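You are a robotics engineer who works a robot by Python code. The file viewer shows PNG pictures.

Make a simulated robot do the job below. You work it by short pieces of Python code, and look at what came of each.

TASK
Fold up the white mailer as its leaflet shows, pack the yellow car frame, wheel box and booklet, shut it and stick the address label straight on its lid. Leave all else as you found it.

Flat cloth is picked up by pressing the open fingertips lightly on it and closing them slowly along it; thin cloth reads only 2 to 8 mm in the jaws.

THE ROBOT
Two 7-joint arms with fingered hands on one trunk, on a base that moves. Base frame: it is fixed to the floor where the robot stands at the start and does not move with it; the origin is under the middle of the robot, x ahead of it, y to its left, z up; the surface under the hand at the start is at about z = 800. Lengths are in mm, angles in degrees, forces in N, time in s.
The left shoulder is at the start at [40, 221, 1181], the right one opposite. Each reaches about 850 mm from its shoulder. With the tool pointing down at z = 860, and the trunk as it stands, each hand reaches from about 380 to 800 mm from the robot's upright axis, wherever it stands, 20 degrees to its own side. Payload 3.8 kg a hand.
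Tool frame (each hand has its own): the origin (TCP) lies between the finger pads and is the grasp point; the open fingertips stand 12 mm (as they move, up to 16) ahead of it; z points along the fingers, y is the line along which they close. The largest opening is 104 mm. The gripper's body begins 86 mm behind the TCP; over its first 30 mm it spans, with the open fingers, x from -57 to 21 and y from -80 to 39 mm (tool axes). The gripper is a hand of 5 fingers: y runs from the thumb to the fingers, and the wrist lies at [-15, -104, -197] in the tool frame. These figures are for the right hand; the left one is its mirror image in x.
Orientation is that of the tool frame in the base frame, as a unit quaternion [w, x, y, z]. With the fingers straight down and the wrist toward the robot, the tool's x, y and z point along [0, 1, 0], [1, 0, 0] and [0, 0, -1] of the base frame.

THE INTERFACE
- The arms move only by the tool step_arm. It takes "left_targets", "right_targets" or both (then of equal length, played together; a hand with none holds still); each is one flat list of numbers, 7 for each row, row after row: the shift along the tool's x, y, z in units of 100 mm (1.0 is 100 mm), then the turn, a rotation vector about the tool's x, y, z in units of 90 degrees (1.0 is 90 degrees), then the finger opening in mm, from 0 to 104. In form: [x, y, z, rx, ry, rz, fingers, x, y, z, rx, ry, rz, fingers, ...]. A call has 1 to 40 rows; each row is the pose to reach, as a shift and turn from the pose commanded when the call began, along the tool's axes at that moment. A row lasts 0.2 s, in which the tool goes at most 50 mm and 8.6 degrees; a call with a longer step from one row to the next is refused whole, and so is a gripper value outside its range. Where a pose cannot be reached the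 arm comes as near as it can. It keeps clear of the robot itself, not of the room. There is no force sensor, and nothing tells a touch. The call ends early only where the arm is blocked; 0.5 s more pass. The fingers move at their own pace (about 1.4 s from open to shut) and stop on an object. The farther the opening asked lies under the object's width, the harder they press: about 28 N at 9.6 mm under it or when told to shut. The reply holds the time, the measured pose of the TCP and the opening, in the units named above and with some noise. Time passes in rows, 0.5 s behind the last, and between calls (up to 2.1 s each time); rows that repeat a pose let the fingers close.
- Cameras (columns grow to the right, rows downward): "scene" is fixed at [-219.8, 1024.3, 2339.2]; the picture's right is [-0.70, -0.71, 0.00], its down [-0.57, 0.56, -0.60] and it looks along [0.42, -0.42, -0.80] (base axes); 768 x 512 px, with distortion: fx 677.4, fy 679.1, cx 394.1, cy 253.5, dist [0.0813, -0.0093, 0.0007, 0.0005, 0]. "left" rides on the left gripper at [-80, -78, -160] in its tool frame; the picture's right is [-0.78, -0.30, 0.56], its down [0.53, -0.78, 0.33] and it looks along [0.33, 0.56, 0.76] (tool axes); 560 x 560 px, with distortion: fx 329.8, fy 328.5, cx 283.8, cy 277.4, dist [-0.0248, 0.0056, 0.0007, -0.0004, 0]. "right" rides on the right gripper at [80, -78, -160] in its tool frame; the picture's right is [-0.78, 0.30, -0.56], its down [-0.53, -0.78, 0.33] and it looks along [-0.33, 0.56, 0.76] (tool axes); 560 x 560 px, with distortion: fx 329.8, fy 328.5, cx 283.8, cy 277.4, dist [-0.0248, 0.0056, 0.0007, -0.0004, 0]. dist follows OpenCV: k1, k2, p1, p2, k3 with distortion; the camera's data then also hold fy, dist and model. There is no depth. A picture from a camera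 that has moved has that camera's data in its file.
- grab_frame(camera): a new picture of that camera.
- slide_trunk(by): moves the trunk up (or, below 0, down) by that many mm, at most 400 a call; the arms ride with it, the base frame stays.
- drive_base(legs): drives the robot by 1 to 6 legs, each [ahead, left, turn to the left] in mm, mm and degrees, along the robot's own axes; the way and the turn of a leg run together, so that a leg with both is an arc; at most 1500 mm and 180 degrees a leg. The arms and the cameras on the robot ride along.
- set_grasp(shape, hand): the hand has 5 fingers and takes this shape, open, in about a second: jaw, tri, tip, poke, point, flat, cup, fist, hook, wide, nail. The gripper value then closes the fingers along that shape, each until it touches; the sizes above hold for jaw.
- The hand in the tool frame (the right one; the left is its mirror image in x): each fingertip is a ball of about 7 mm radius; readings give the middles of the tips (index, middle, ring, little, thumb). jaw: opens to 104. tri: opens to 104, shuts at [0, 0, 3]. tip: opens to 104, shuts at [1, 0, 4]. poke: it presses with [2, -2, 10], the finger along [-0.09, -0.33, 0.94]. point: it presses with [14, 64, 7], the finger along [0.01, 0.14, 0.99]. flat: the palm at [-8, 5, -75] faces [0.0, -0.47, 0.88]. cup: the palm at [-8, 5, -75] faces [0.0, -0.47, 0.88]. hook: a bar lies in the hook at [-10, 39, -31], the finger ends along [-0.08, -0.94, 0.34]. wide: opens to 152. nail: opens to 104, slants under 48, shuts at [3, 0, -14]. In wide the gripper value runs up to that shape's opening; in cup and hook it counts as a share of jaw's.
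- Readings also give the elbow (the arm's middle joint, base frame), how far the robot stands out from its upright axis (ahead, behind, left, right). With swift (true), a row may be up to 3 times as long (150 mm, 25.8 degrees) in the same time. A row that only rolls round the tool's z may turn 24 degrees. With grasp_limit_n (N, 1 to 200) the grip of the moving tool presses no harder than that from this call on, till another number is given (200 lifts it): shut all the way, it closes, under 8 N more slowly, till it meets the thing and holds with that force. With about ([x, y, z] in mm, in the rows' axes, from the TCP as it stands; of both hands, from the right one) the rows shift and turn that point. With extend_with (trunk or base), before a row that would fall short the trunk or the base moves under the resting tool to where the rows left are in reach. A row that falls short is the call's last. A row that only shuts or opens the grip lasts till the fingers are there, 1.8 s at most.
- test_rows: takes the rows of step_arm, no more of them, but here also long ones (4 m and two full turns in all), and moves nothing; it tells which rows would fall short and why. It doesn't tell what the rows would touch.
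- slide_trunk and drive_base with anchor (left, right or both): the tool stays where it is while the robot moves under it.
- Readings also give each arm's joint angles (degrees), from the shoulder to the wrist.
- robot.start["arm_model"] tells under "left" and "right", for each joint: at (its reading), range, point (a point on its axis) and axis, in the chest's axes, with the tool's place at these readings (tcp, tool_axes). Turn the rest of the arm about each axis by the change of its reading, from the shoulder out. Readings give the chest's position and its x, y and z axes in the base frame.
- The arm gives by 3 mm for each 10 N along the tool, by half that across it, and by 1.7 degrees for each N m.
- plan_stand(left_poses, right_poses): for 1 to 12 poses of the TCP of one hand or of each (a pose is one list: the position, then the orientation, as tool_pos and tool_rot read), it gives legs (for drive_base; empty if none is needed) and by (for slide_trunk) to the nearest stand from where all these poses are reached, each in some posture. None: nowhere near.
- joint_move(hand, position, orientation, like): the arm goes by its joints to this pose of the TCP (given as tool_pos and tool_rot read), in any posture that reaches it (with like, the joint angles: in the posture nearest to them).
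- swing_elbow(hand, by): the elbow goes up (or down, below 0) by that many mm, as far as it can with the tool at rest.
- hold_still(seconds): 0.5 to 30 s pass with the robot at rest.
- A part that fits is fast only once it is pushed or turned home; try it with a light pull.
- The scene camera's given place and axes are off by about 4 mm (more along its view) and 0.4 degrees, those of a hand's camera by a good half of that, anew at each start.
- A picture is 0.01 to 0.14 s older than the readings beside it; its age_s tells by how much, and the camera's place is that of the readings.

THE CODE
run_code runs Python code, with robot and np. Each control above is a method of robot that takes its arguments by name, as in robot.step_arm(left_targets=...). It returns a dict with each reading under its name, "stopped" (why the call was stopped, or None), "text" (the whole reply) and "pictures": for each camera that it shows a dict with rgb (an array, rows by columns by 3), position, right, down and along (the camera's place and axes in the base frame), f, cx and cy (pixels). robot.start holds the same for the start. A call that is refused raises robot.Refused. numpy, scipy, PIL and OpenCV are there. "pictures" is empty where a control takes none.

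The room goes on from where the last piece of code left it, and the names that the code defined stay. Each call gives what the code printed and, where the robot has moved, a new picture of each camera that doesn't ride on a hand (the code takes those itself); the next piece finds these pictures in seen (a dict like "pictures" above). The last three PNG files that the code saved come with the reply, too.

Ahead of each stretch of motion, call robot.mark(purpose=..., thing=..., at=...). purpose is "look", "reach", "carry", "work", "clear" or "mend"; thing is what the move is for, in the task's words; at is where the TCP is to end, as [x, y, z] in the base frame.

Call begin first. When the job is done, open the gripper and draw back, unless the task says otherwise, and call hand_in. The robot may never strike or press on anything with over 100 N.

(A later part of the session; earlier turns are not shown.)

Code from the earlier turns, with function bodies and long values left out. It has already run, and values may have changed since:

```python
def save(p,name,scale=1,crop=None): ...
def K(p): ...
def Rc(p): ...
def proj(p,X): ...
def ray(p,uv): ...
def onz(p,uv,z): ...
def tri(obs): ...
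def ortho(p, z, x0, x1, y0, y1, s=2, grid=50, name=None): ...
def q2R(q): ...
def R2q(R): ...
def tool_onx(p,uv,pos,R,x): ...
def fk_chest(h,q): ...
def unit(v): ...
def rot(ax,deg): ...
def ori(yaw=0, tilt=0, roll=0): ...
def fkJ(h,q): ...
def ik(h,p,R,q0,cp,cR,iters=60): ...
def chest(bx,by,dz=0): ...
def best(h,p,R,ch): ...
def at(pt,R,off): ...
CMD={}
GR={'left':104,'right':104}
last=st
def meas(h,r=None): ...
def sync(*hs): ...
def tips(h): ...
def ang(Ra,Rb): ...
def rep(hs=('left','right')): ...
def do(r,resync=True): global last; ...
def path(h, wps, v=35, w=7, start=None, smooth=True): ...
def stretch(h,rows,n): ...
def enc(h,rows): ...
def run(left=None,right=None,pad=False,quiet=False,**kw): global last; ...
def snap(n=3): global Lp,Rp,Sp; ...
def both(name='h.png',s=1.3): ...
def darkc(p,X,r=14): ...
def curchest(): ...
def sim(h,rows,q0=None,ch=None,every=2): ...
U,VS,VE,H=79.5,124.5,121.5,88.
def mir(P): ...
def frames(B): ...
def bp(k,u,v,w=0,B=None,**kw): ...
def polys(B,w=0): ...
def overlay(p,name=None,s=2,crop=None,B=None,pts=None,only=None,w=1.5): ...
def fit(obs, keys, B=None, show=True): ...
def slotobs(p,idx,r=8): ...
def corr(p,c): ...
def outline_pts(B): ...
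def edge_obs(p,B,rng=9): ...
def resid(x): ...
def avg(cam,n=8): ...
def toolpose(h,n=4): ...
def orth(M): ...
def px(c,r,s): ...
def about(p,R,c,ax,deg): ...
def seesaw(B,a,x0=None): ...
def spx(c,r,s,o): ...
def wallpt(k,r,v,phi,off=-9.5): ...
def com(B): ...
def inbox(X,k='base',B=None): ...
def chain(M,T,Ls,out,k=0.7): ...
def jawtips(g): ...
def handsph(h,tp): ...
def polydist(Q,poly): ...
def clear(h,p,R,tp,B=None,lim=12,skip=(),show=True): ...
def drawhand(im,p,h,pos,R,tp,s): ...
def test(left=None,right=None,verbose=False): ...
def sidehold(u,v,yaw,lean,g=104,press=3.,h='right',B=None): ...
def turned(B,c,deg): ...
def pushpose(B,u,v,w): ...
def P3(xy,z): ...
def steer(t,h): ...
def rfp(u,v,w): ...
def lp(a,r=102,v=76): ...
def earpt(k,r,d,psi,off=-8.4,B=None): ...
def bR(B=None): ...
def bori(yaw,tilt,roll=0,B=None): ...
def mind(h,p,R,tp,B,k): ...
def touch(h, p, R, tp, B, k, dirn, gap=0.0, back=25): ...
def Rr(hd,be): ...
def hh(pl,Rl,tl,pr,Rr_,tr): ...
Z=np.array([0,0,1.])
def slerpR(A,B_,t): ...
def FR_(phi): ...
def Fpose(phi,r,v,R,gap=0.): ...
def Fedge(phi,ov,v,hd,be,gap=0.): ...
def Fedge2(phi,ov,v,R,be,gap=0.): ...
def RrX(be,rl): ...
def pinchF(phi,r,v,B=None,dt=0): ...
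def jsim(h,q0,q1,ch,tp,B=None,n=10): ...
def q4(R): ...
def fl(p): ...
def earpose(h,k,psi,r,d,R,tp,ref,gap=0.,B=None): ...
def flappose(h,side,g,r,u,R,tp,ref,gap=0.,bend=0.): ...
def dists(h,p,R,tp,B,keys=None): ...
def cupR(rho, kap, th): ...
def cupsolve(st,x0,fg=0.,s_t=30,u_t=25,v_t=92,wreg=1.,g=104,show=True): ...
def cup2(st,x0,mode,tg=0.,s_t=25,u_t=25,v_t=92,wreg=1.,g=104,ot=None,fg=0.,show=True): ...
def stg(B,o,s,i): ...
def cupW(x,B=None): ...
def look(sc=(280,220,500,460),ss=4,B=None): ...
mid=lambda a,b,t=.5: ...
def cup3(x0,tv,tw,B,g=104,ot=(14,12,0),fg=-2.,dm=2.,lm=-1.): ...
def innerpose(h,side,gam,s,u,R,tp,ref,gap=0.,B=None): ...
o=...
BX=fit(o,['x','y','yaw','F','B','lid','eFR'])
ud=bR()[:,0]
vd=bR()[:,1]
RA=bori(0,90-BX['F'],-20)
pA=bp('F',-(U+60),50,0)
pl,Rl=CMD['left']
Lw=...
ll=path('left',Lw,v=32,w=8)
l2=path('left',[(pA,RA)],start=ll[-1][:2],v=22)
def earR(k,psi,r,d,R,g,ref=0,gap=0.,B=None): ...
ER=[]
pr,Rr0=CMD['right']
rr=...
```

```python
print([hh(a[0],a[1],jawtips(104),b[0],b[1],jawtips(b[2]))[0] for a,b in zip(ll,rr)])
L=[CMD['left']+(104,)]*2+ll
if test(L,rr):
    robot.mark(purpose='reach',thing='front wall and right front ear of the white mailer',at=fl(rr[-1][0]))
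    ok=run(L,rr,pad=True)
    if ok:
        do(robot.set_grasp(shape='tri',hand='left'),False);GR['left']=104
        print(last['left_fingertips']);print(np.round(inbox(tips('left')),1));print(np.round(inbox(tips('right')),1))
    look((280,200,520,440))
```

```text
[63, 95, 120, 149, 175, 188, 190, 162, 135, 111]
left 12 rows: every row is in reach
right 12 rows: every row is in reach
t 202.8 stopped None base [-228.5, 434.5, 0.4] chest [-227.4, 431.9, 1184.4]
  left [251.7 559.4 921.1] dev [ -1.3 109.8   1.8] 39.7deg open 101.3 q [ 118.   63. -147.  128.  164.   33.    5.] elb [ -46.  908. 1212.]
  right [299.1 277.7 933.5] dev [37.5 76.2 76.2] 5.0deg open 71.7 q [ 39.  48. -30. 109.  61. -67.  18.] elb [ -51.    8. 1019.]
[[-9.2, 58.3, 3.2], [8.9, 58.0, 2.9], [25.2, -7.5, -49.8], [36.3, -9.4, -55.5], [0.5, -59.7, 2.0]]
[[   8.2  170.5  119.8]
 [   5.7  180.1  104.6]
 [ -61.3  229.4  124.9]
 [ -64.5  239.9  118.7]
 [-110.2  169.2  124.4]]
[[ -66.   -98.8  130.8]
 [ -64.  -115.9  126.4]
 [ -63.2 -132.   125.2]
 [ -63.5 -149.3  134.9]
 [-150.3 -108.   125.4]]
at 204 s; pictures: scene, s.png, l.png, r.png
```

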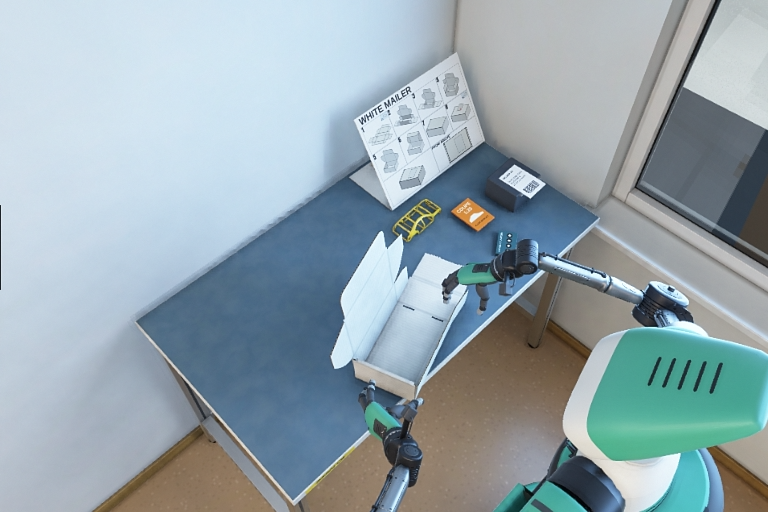

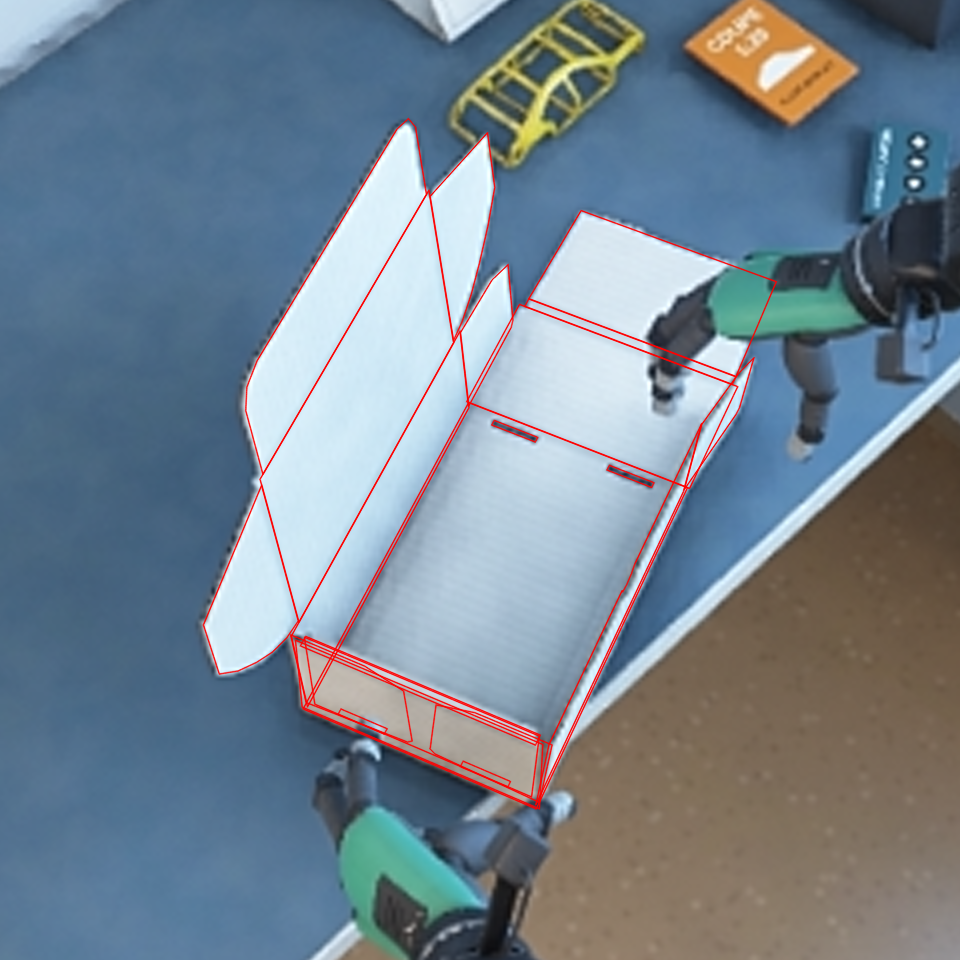

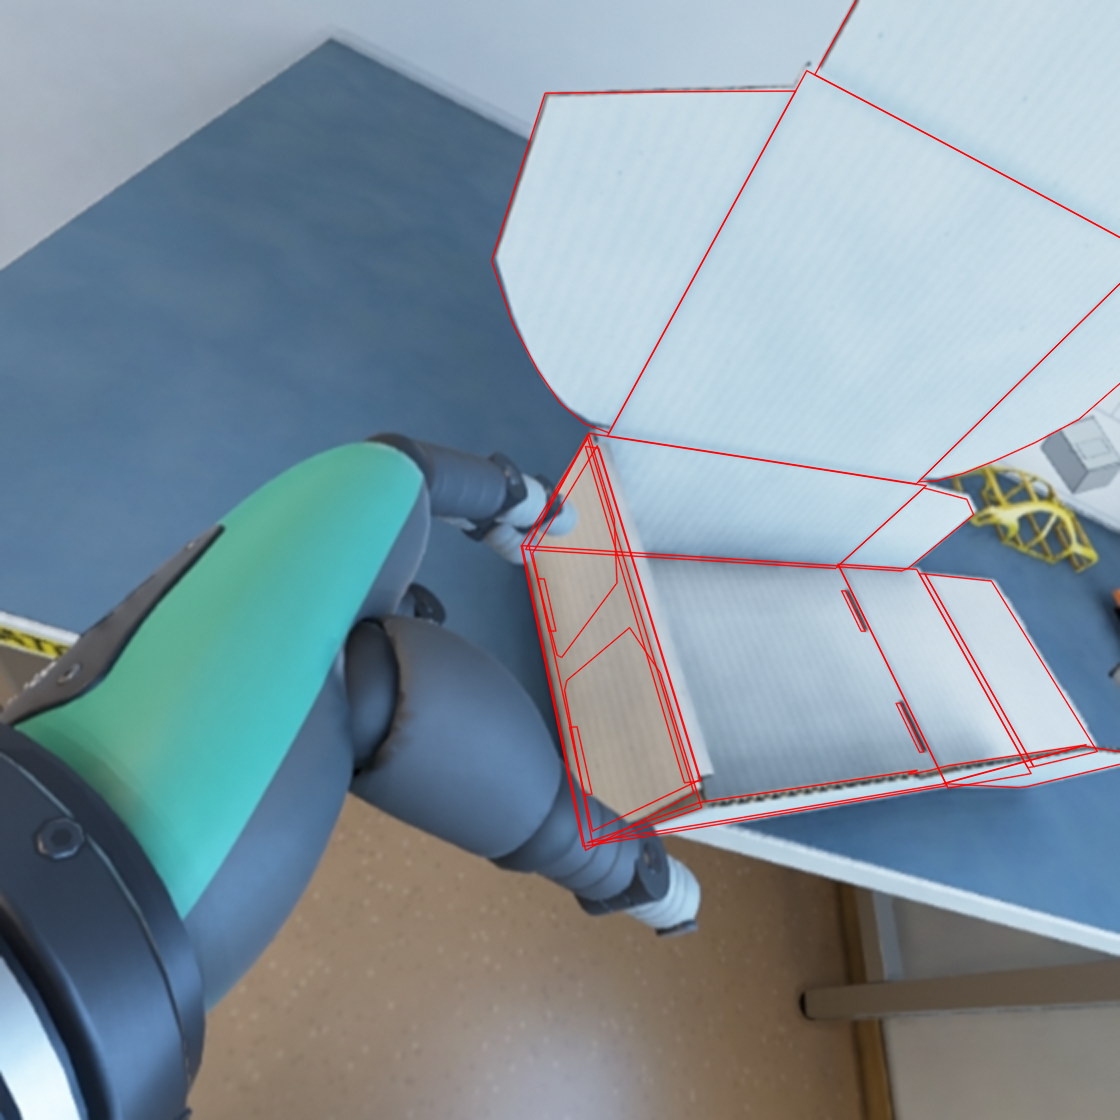

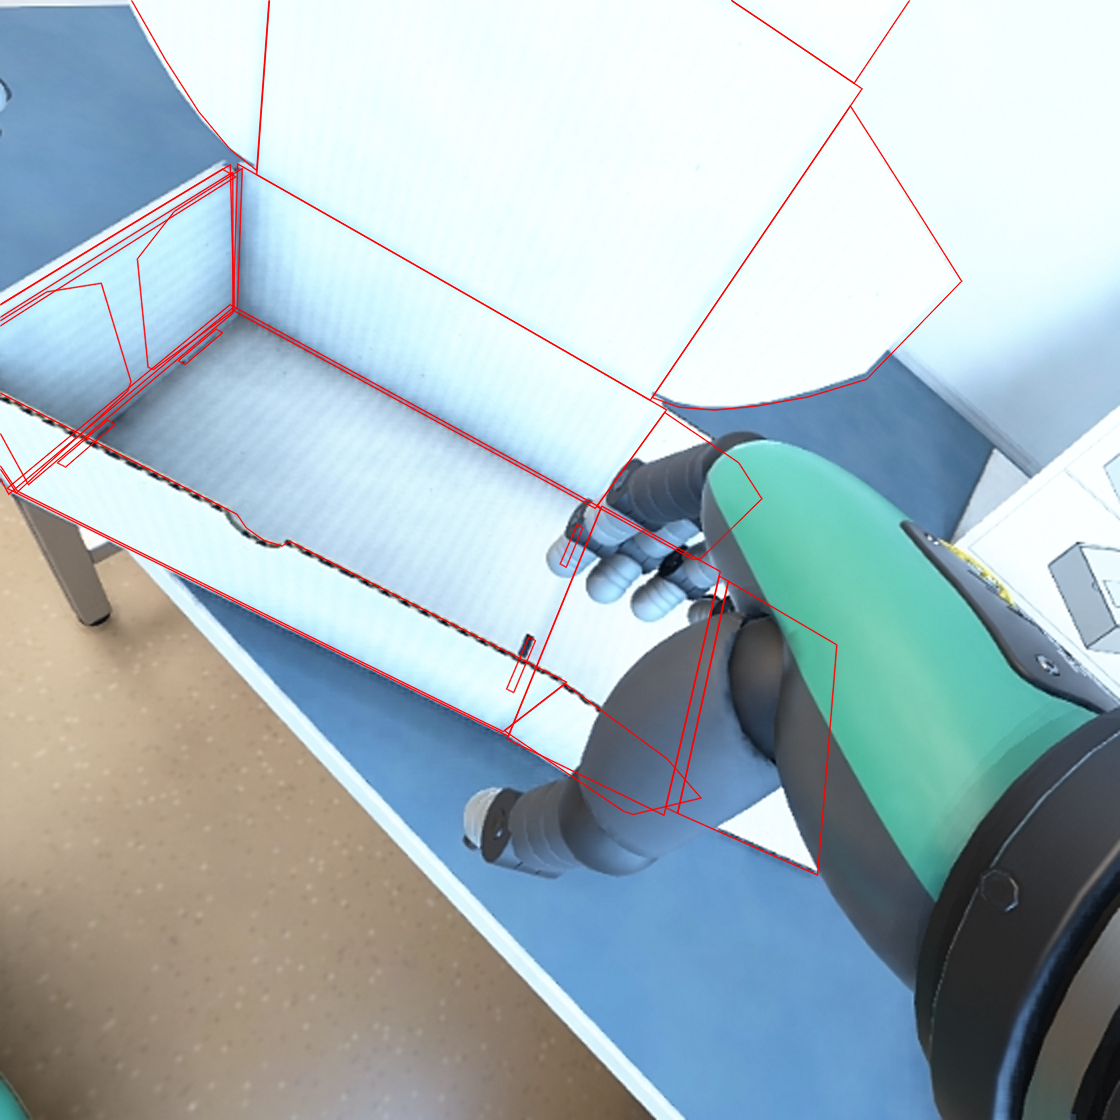

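```python
sync()
_run=run
def run(left=None,right=None,**kw):
    ok=_run(left,right,**kw)
    for h,r in (('left',left),('right',right)):
        if r and (np.linalg.norm(meas(h)[0]-CMD[h][0])>22 or ang(meas(h)[1],CMD[h][1])>7): print('SHORT',h,last['text'][:300]);sync(*[k for k,x in (('left',left),('right',right)) if x]);return False
    return ok
TRI=lambda g:[[9,7+g/2,3],[-9,7+g/2,3],[-25,-7.5,-50],[-36,-9.4,-55.5],[0,-7.5-g/2,2]]
pa=pA-RA[:,2]*70
for seed in ([30,16,-49,112,-5,-86,79],[30,35,-50,120,15,-70,70]):
    q1=ik('left',pa,RA,seed,*curchest(),iters=30)[0];print(q1)
jsim('left',last['left_joint angles'],q1,curchest(),TRI(104))
```

```text
[ 40.   23.7 -50.9 121.3   6.3 -95.3  83.4]
[ 45.6  27.4 -56.1 121.3  10.6 -94.5  88.9]
  0.0 [251. 558. 920.] [ 0.3 -0.8 -0.5] {}
  0.1 [208. 475. 938.] [ 0.  -0.9 -0.5] {'F': ('middle3', 31), 'eFL': ('middle3', 35), 'oL': ('middle2', 34), 'sL': ('middle3', 31), 'iL': ('middle3', 31)}
  0.2 [150. 417. 943.] [-0.3 -0.9 -0.4] {}
  0.3 [ 95. 384. 937.] [-0.5 -0.7 -0.5] {}
  0.4 [ 58. 369. 922.] [-0.6 -0.6 -0.6] {}
  0.5 [ 47. 364. 904.] [-0.6 -0.4 -0.7] {}
  0.6 [ 62. 360. 890.] [-0.5 -0.3 -0.8] {}
  0.7 [100. 360. 886.] [-0.4 -0.3 -0.9] {}
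  0.8 [152. 370. 894.] [-0.2 -0.3 -0.9] {}
  0.9 [207. 399. 910.] [-0.  -0.3 -0.9] {'F': ('middle3', 8)}
  1.0 [252. 452. 927.] [ 0.2 -0.3 -0.9] {}
at 204 s; pictures: none, as the robot has not moved
```

```python
pa=pA-RA[:,2]*100
q1=ik('left',pa,RA,[30,20,-49,115,0,-86,79],*curchest(),iters=30)[0];print(q1)
jsim('left',last['left_joint angles'],q1,curchest(),TRI(104),n=14)
rr=path('right',[(ER[0][0]-ud*18+Z*48,ER[0][1],70),(ER[0][0]-ud*12,ER[0][1],70)],v=30)
for a in rr: print(clear('right',a[0],a[1],jawtips(70),show=False))
run(right=rr,quiet=True)
do(robot.joint_move(hand='left',position=fl(pa),orientation=q4(RA),like=fl(q1)),False);sync('left');rep()
look((280,200,520,440))
```

```text
[ 45.9  27.2 -52.3 124.5  12.6 -98.6  86.5]
  0.0 [251. 558. 920.] [ 0.3 -0.8 -0.5] {}
  0.1 [221. 494. 936.] [ 0.1 -0.9 -0.5] {'eFL': ('middle3', 27), 'oL': ('middle3', 25), 'sL': ('middle3', 23), 'iL': ('middle3', 23)}
  0.1 [180. 443. 946.] [-0.1 -0.9 -0.4] {'F': ('middle3', 38)}
  0.2 [135. 406. 949.] [-0.3 -0.8 -0.4] {}
  0.3 [ 94. 383. 946.] [-0.5 -0.8 -0.5] {}
  0.4 [ 61. 370. 939.] [-0.6 -0.6 -0.5] {}
  0.4 [ 42. 364. 928.] [-0.6 -0.5 -0.6] {}
  0.5 [ 37. 361. 917.] [-0.6 -0.4 -0.7] {}
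  0.6 [ 47. 359. 908.] [-0.6 -0.3 -0.8] {}
  0.6 [ 69. 358. 905.] [-0.5 -0.3 -0.8] {}
  0.7 [101. 360. 907.] [-0.3 -0.3 -0.9] {}
  0.8 [140. 369. 915.] [-0.2 -0.3 -0.9] {}
  0.9 [180. 387. 928.] [-0.1 -0.3 -0.9] {}
  0.9 [217. 417. 943.] [ 0.1 -0.3 -0.9] {}
  1.0 [246. 461. 955.] [ 0.2 -0.3 -0.9] {}
{}
{}
{}
{}
{'eFR': ('ring2', 12)}
t 209.2 stopped None base [-228.5, 434.5, 0.4] chest [-227.7, 432.3, 1184.2]
  left [247.8 459.4 954.5] dev [0. 0. 0.] 0.0deg open 101.3 q [ 45.  27. -52. 125.  12. -99.  86.] elb [ -8. 769. 982.]
  right [263.2 205.3 857.6] dev [1.6 3.8 0.3] 0.5deg open 71.7 q [ 19.  60. -24. 113.  59. -51.  16.] elb [-123.  -34. 1035.]
at 209 s; pictures: scene, s.png, l.png, r.png
```

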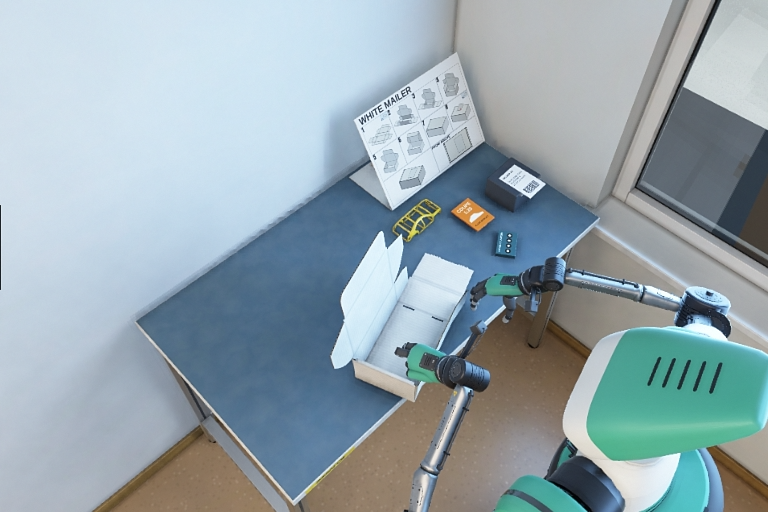

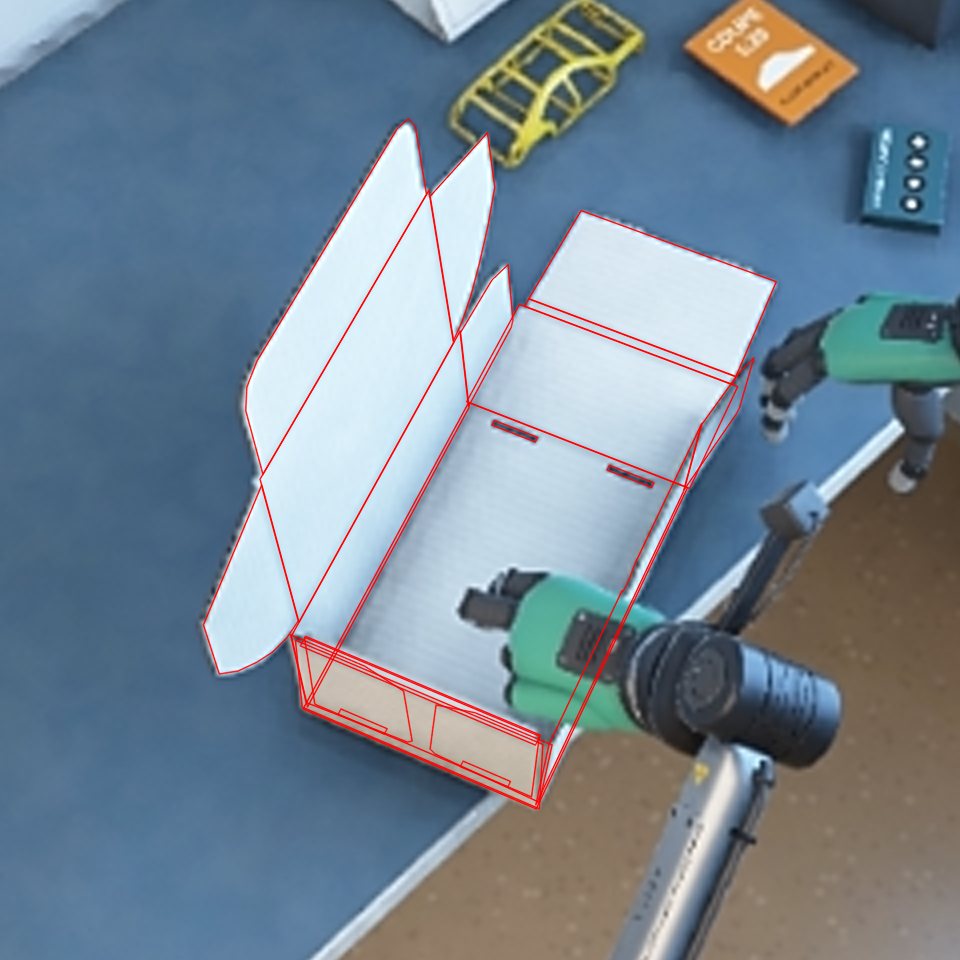

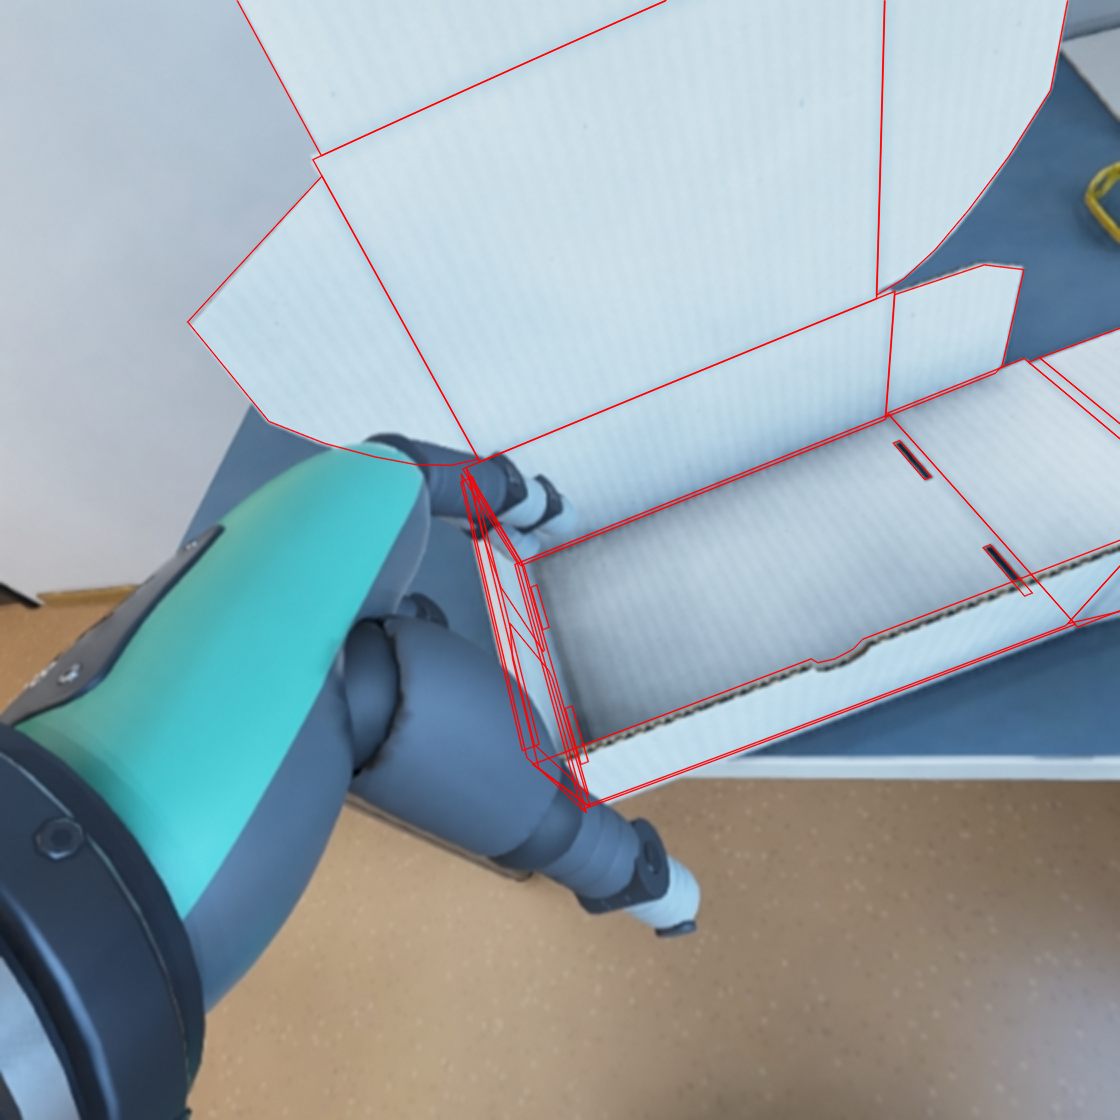

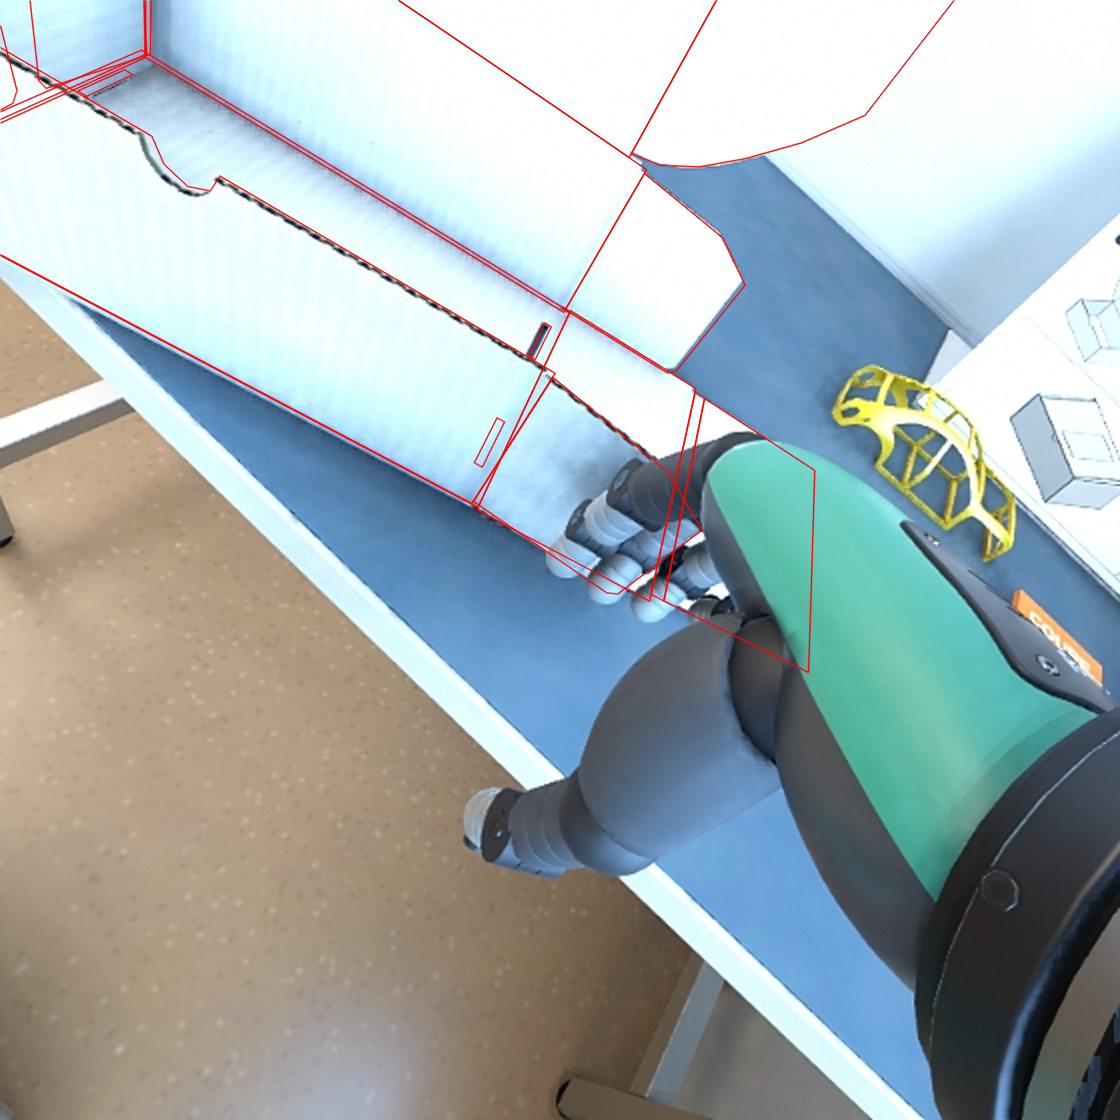

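```python
Lp=avg('left',8);save(Lp,'l.png',7,(210,220,330,420));overlay(Lp,'l2.png',7,(210,220,330,420),BX);save(avg('scene',8),'s.png',10,(340,345,430,410))
```

```text
at 209 s; pictures: l.png, l2.png, s.png
```

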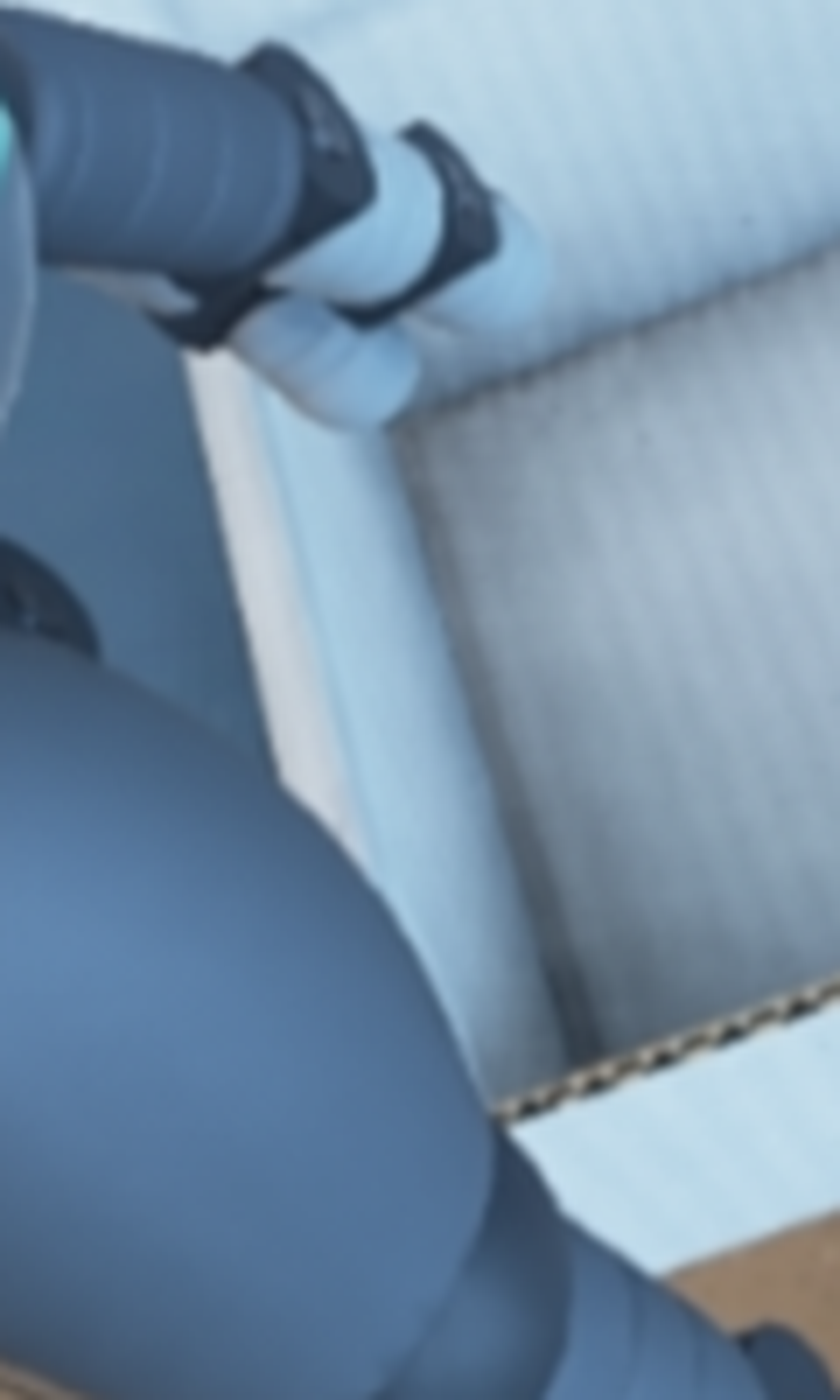

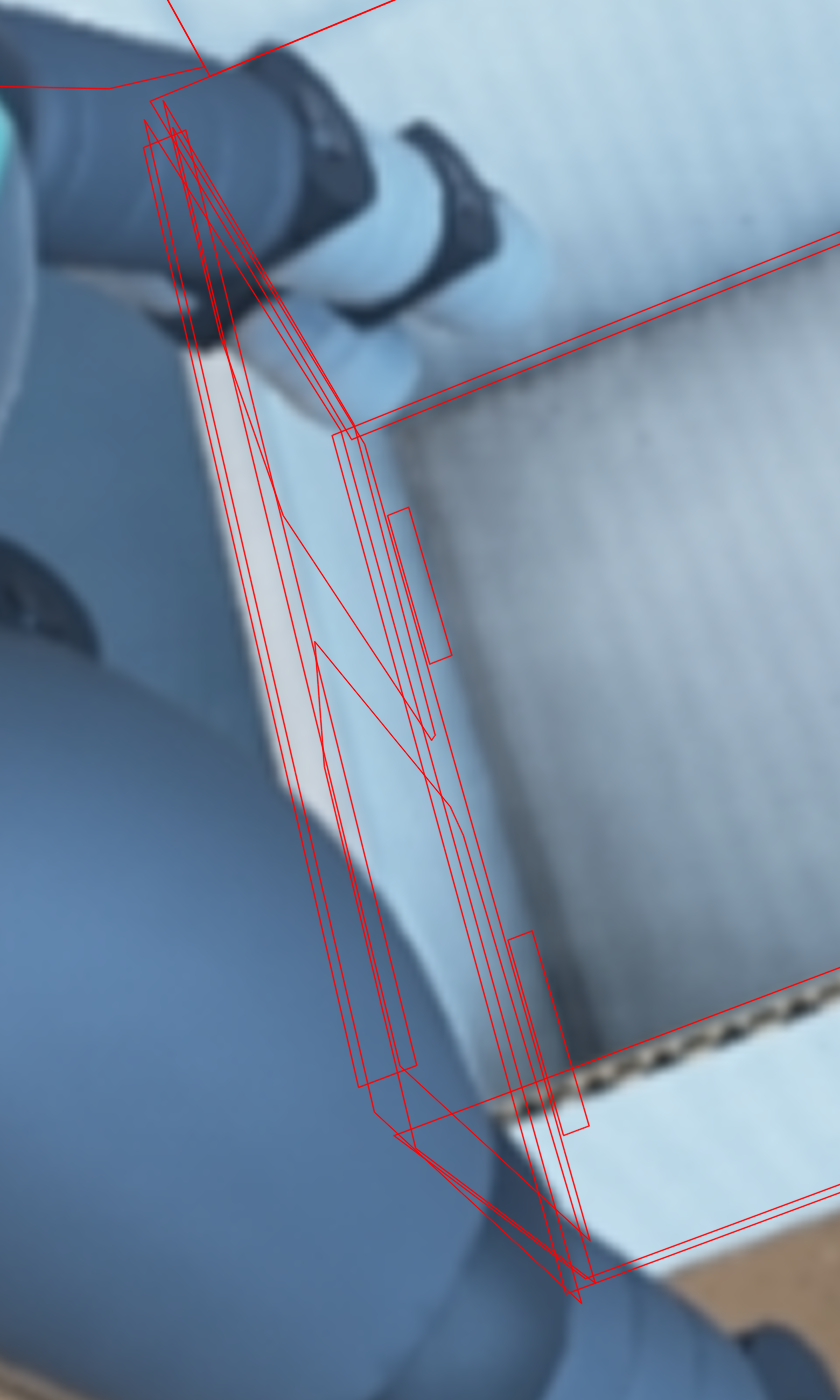

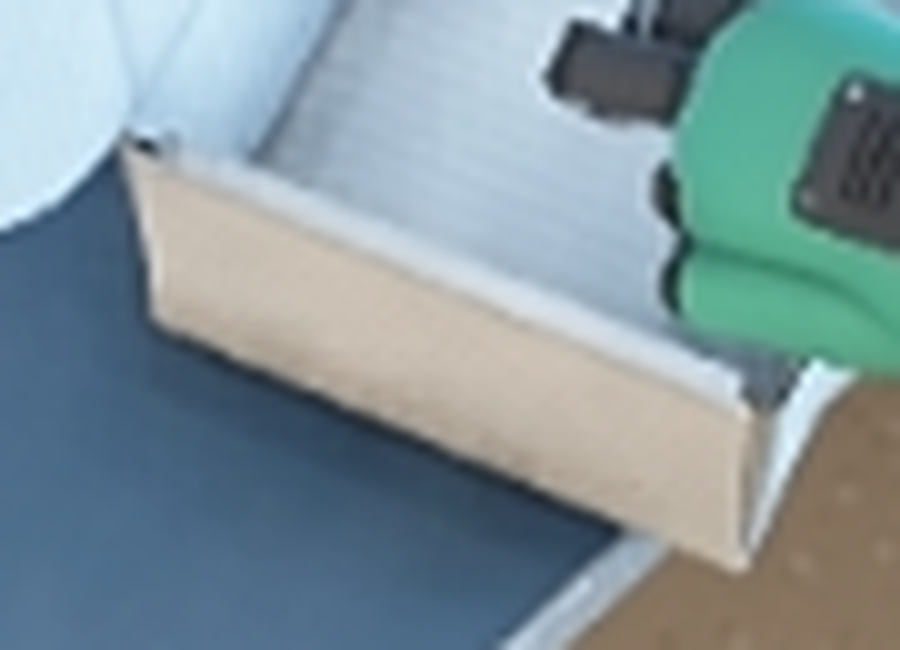

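```python
BX['F']=85;pA=bp('F',-(U+60),50,0)
ll=path('left',[(pA-RA[:,2]*38,RA,44),(pA-RA[:,2]*5,RA,30,18),(pA,RA,24,5)],v=26)
robot.mark(purpose='reach',thing='front wall of the white mailer',at=fl(pA))
run(ll,quiet=True);run([(pA,RA,0)],grasp_limit_n=200,quiet=True)
print(np.round(inbox(tips('left')),1))
ER=ER[:8]+[(bp('base',u,v,59),bori(0,4,rl),g) for u,v,rl,g in ((-79,-84,19,38),(-80.5,-77,18,22),(-82,-74,18,12),(-82.5,-73,18,9),(-82.5,-73,18,9))]
for a in ER[7:]: print(inbox(a[0]).round(),hh(pA,RA,TRI(3),a[0],a[1],jawtips(a[2])))
robot.mark(purpose='work',thing='right front ear of the white mailer',at=fl(ER[-1][0]))
run([(pA-Z*3,RA,0)],ER,pad=True)
BX['eFR']=172
print(np.round(inbox(tips('right')),1))
look((280,200,520,440))
```

```text
[[-77.   43.6  65.1]
 [-77.   58.6  61. ]
 [-93.5  97.  115.4]
 [-95.6 109.1 115.4]
 [-89.1  49.6  64.4]]
[-78. -94.  60.] (49, 'camera', 'camera')
[-79. -84.  59.] (36, 'camera', 'camera')
[-81. -77.  59.] (26, 'camera', 'camera')
[-82. -74.  59.] (23, 'camera', 'camera')
[-82. -73.  59.] (22, 'camera', 'camera')
[-82. -73.  59.] (22, 'camera', 'camera')
t 215.7 stopped None base [-228.5, 434.5, 0.4] chest [-228.4, 432.6, 1183.6]
  left [263.8 434.6 863.8] dev [0.  3.6 5.7] 0.6deg open 6.6 q [ 40.  23. -58. 113.   2. -86.  90.] elb [-24. 748. 958.]
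  right [308.6 318.9 861.5] dev [-0.8  2.1  1.2] 0.6deg open 7.5 q [ 34.  40. -34. 103.  52. -58.  21.] elb [-54.  40. 985.]
[[ -71.7  -63.7   59. ]
 [ -70.8  -80.2   54.2]
 [ -70.9  -98.1   52.9]
 [ -69.5 -115.8   59.3]
 [ -94.5  -70.    56.7]]
at 216 s; pictures: scene, s.png, l.png, r.png
```

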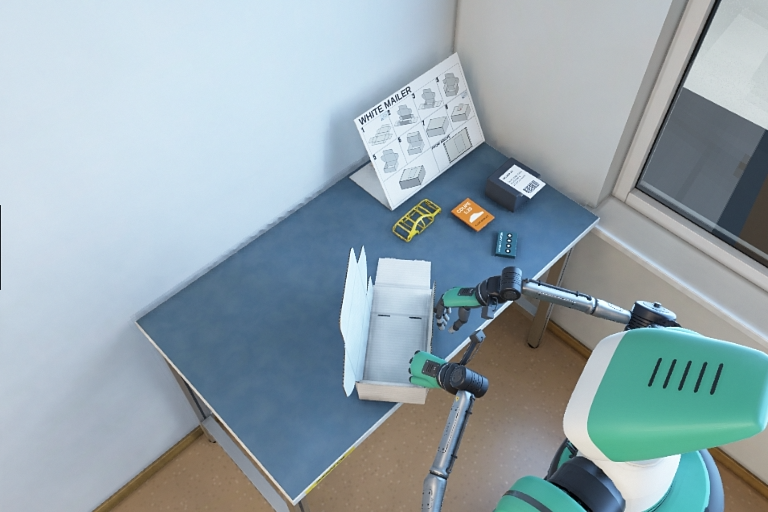

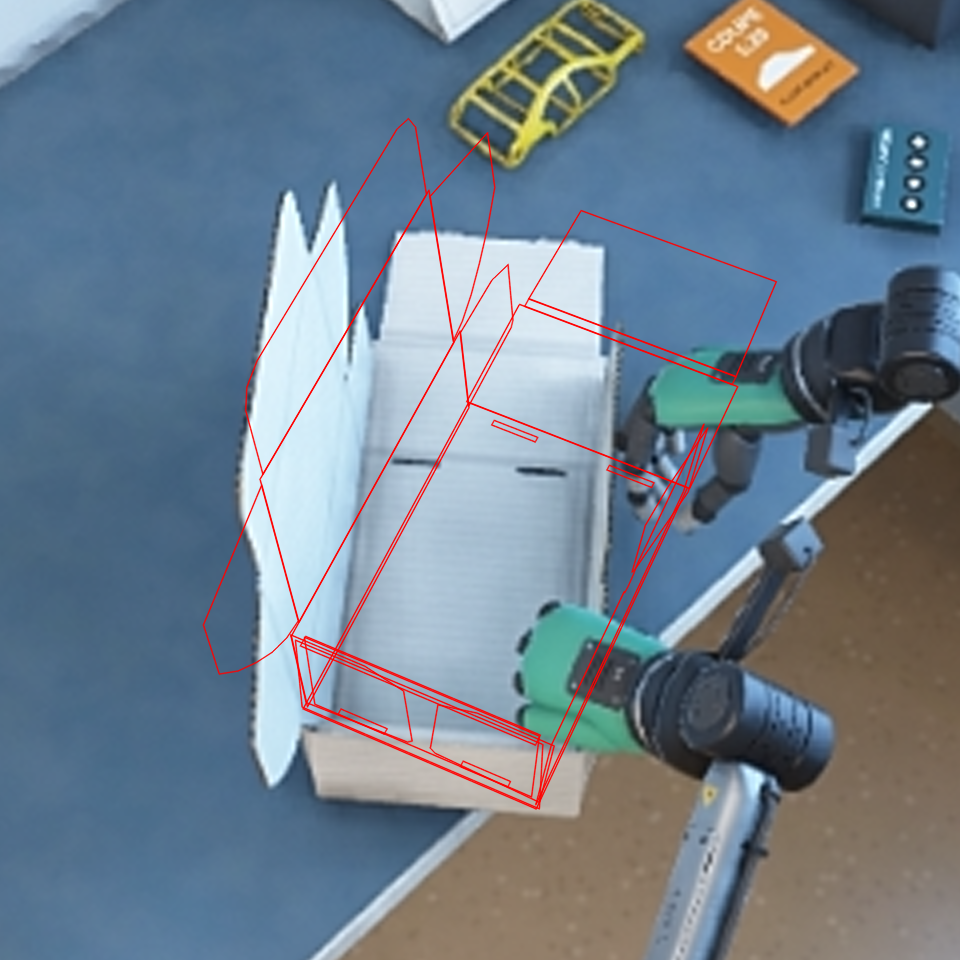

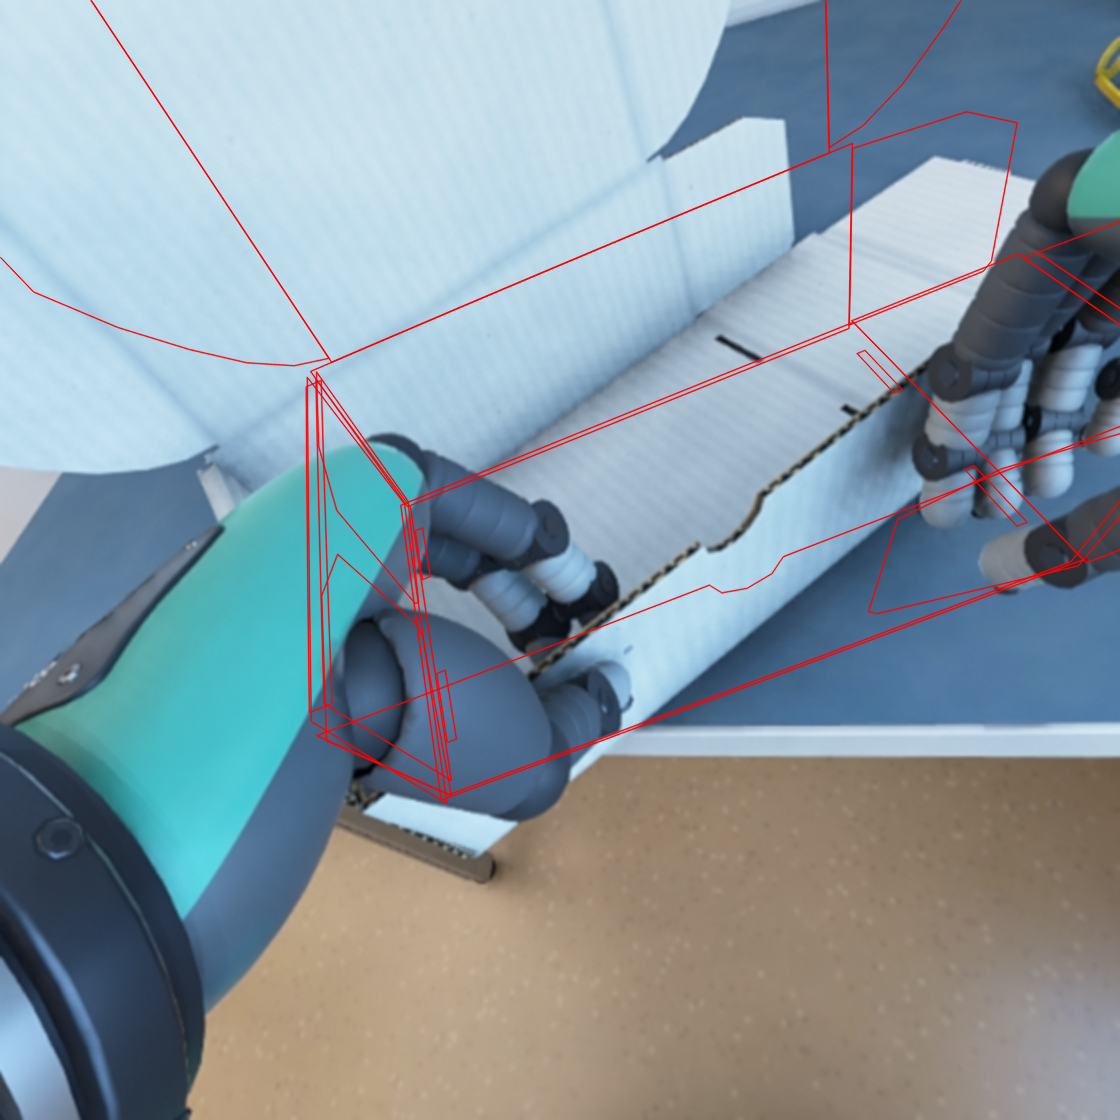

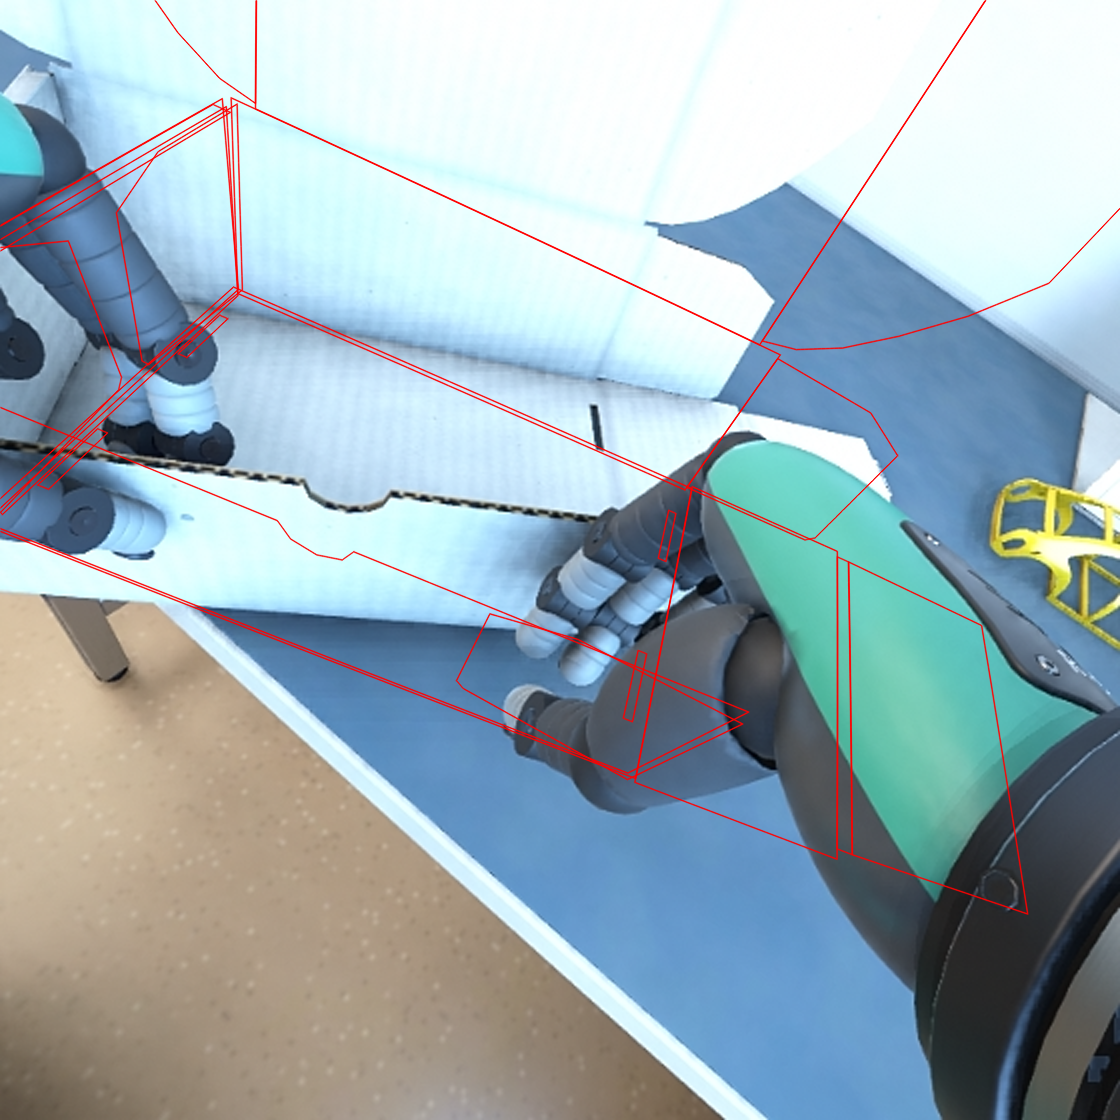

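```python
o=[(Rp,'base',(42,-116.7,1.4),px(597,427,2)),(Rp,'B',(167.5,-121.5,1),px(657,228,2)),(Rp,'eBR',(148.5,-195.5,1),px(773,301,2)),(Rp,'F',(-167.5,0+11,0),px(304,481,2)),(Rp,'F',(-167.5,-11,0),px(391,493,2)),(Rp,'iR',(74,-305,1.4),px(865,440,2)),
(Lp,'base',(42,-116.7,1.4),px(738,348,2)),(Lp,'eBR',(148.5,-195.5,1),px(785,120,2)),(Lp,'iR',(74,-305,1.4),px(935,156,2)),(Lp,'B',(167.5,121.5,1),px(203,455,2)),
(Sp,'base',(-42,-116.7,1.4),spx(541,471,4,(280,200))),(Sp,'iR',(-74,-305,1.4),spx(604,245,4,(280,200))),(Sp,'iR',(74,-305,1.4),spx(396,232,4,(280,200))),(Sp,'oL',(-81,124.5,-1),spx(578,816,4,(280,200))),(Sp,'oL',(81,124.5,-1),spx(317,796,4,(280,200))),(Sp,'eFR',(-148.5,-195.5,0),spx(623,327,4,(280,200)))]
BX['eFR']=0;BX['yaw']=41;BX=fit(o,['x','y','yaw','F','B','eFR']);ud=bR()[:,0];vd=bR()[:,1]
print(np.round(inbox(tips('left')),1));print(np.round(inbox(tips('right')),1))
overlay(Sp,'s.png',6,(370,250,480,350),BX);save(Rp,'r.png',8,(40,210,160,300));save(Lp,'l.png',8,(260,290,360,380))
```

```text
{'x': 364.2, 'y': 446.1, 'yaw': 40.2, 'F': 85.0, 'B': 82.2, 'eFR': -3.6} res [ 0.5  0.5  2.4  1.2  0.8  1.2  0.8  0.1  0.5  0.1  0.4  1.4 -1.2  1.  -3.   1.7  0.   1.  -2.2  0.4 -0.2 -0.1  0.3  0.1  0.1 -0.5 -0.7  0.7 -1.5 -0.1  0.3
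 -1.4]
[[-79.   40.8  66.3]
 [-77.9  60.7  60.3]
 [-77.3 101.9 114.6]
 [-75.3 115.2 116. ]
 [-90.6  52.7  63.7]]
[[-111.9  -58.3   59. ]
 [-116.6  -74.1   54.2]
 [-122.6  -90.9   52.9]
 [-127.2 -108.1   59.3]
 [-135.5  -56.6   56.7]]
at 216 s; pictures: s.png, r.png, l.png
```

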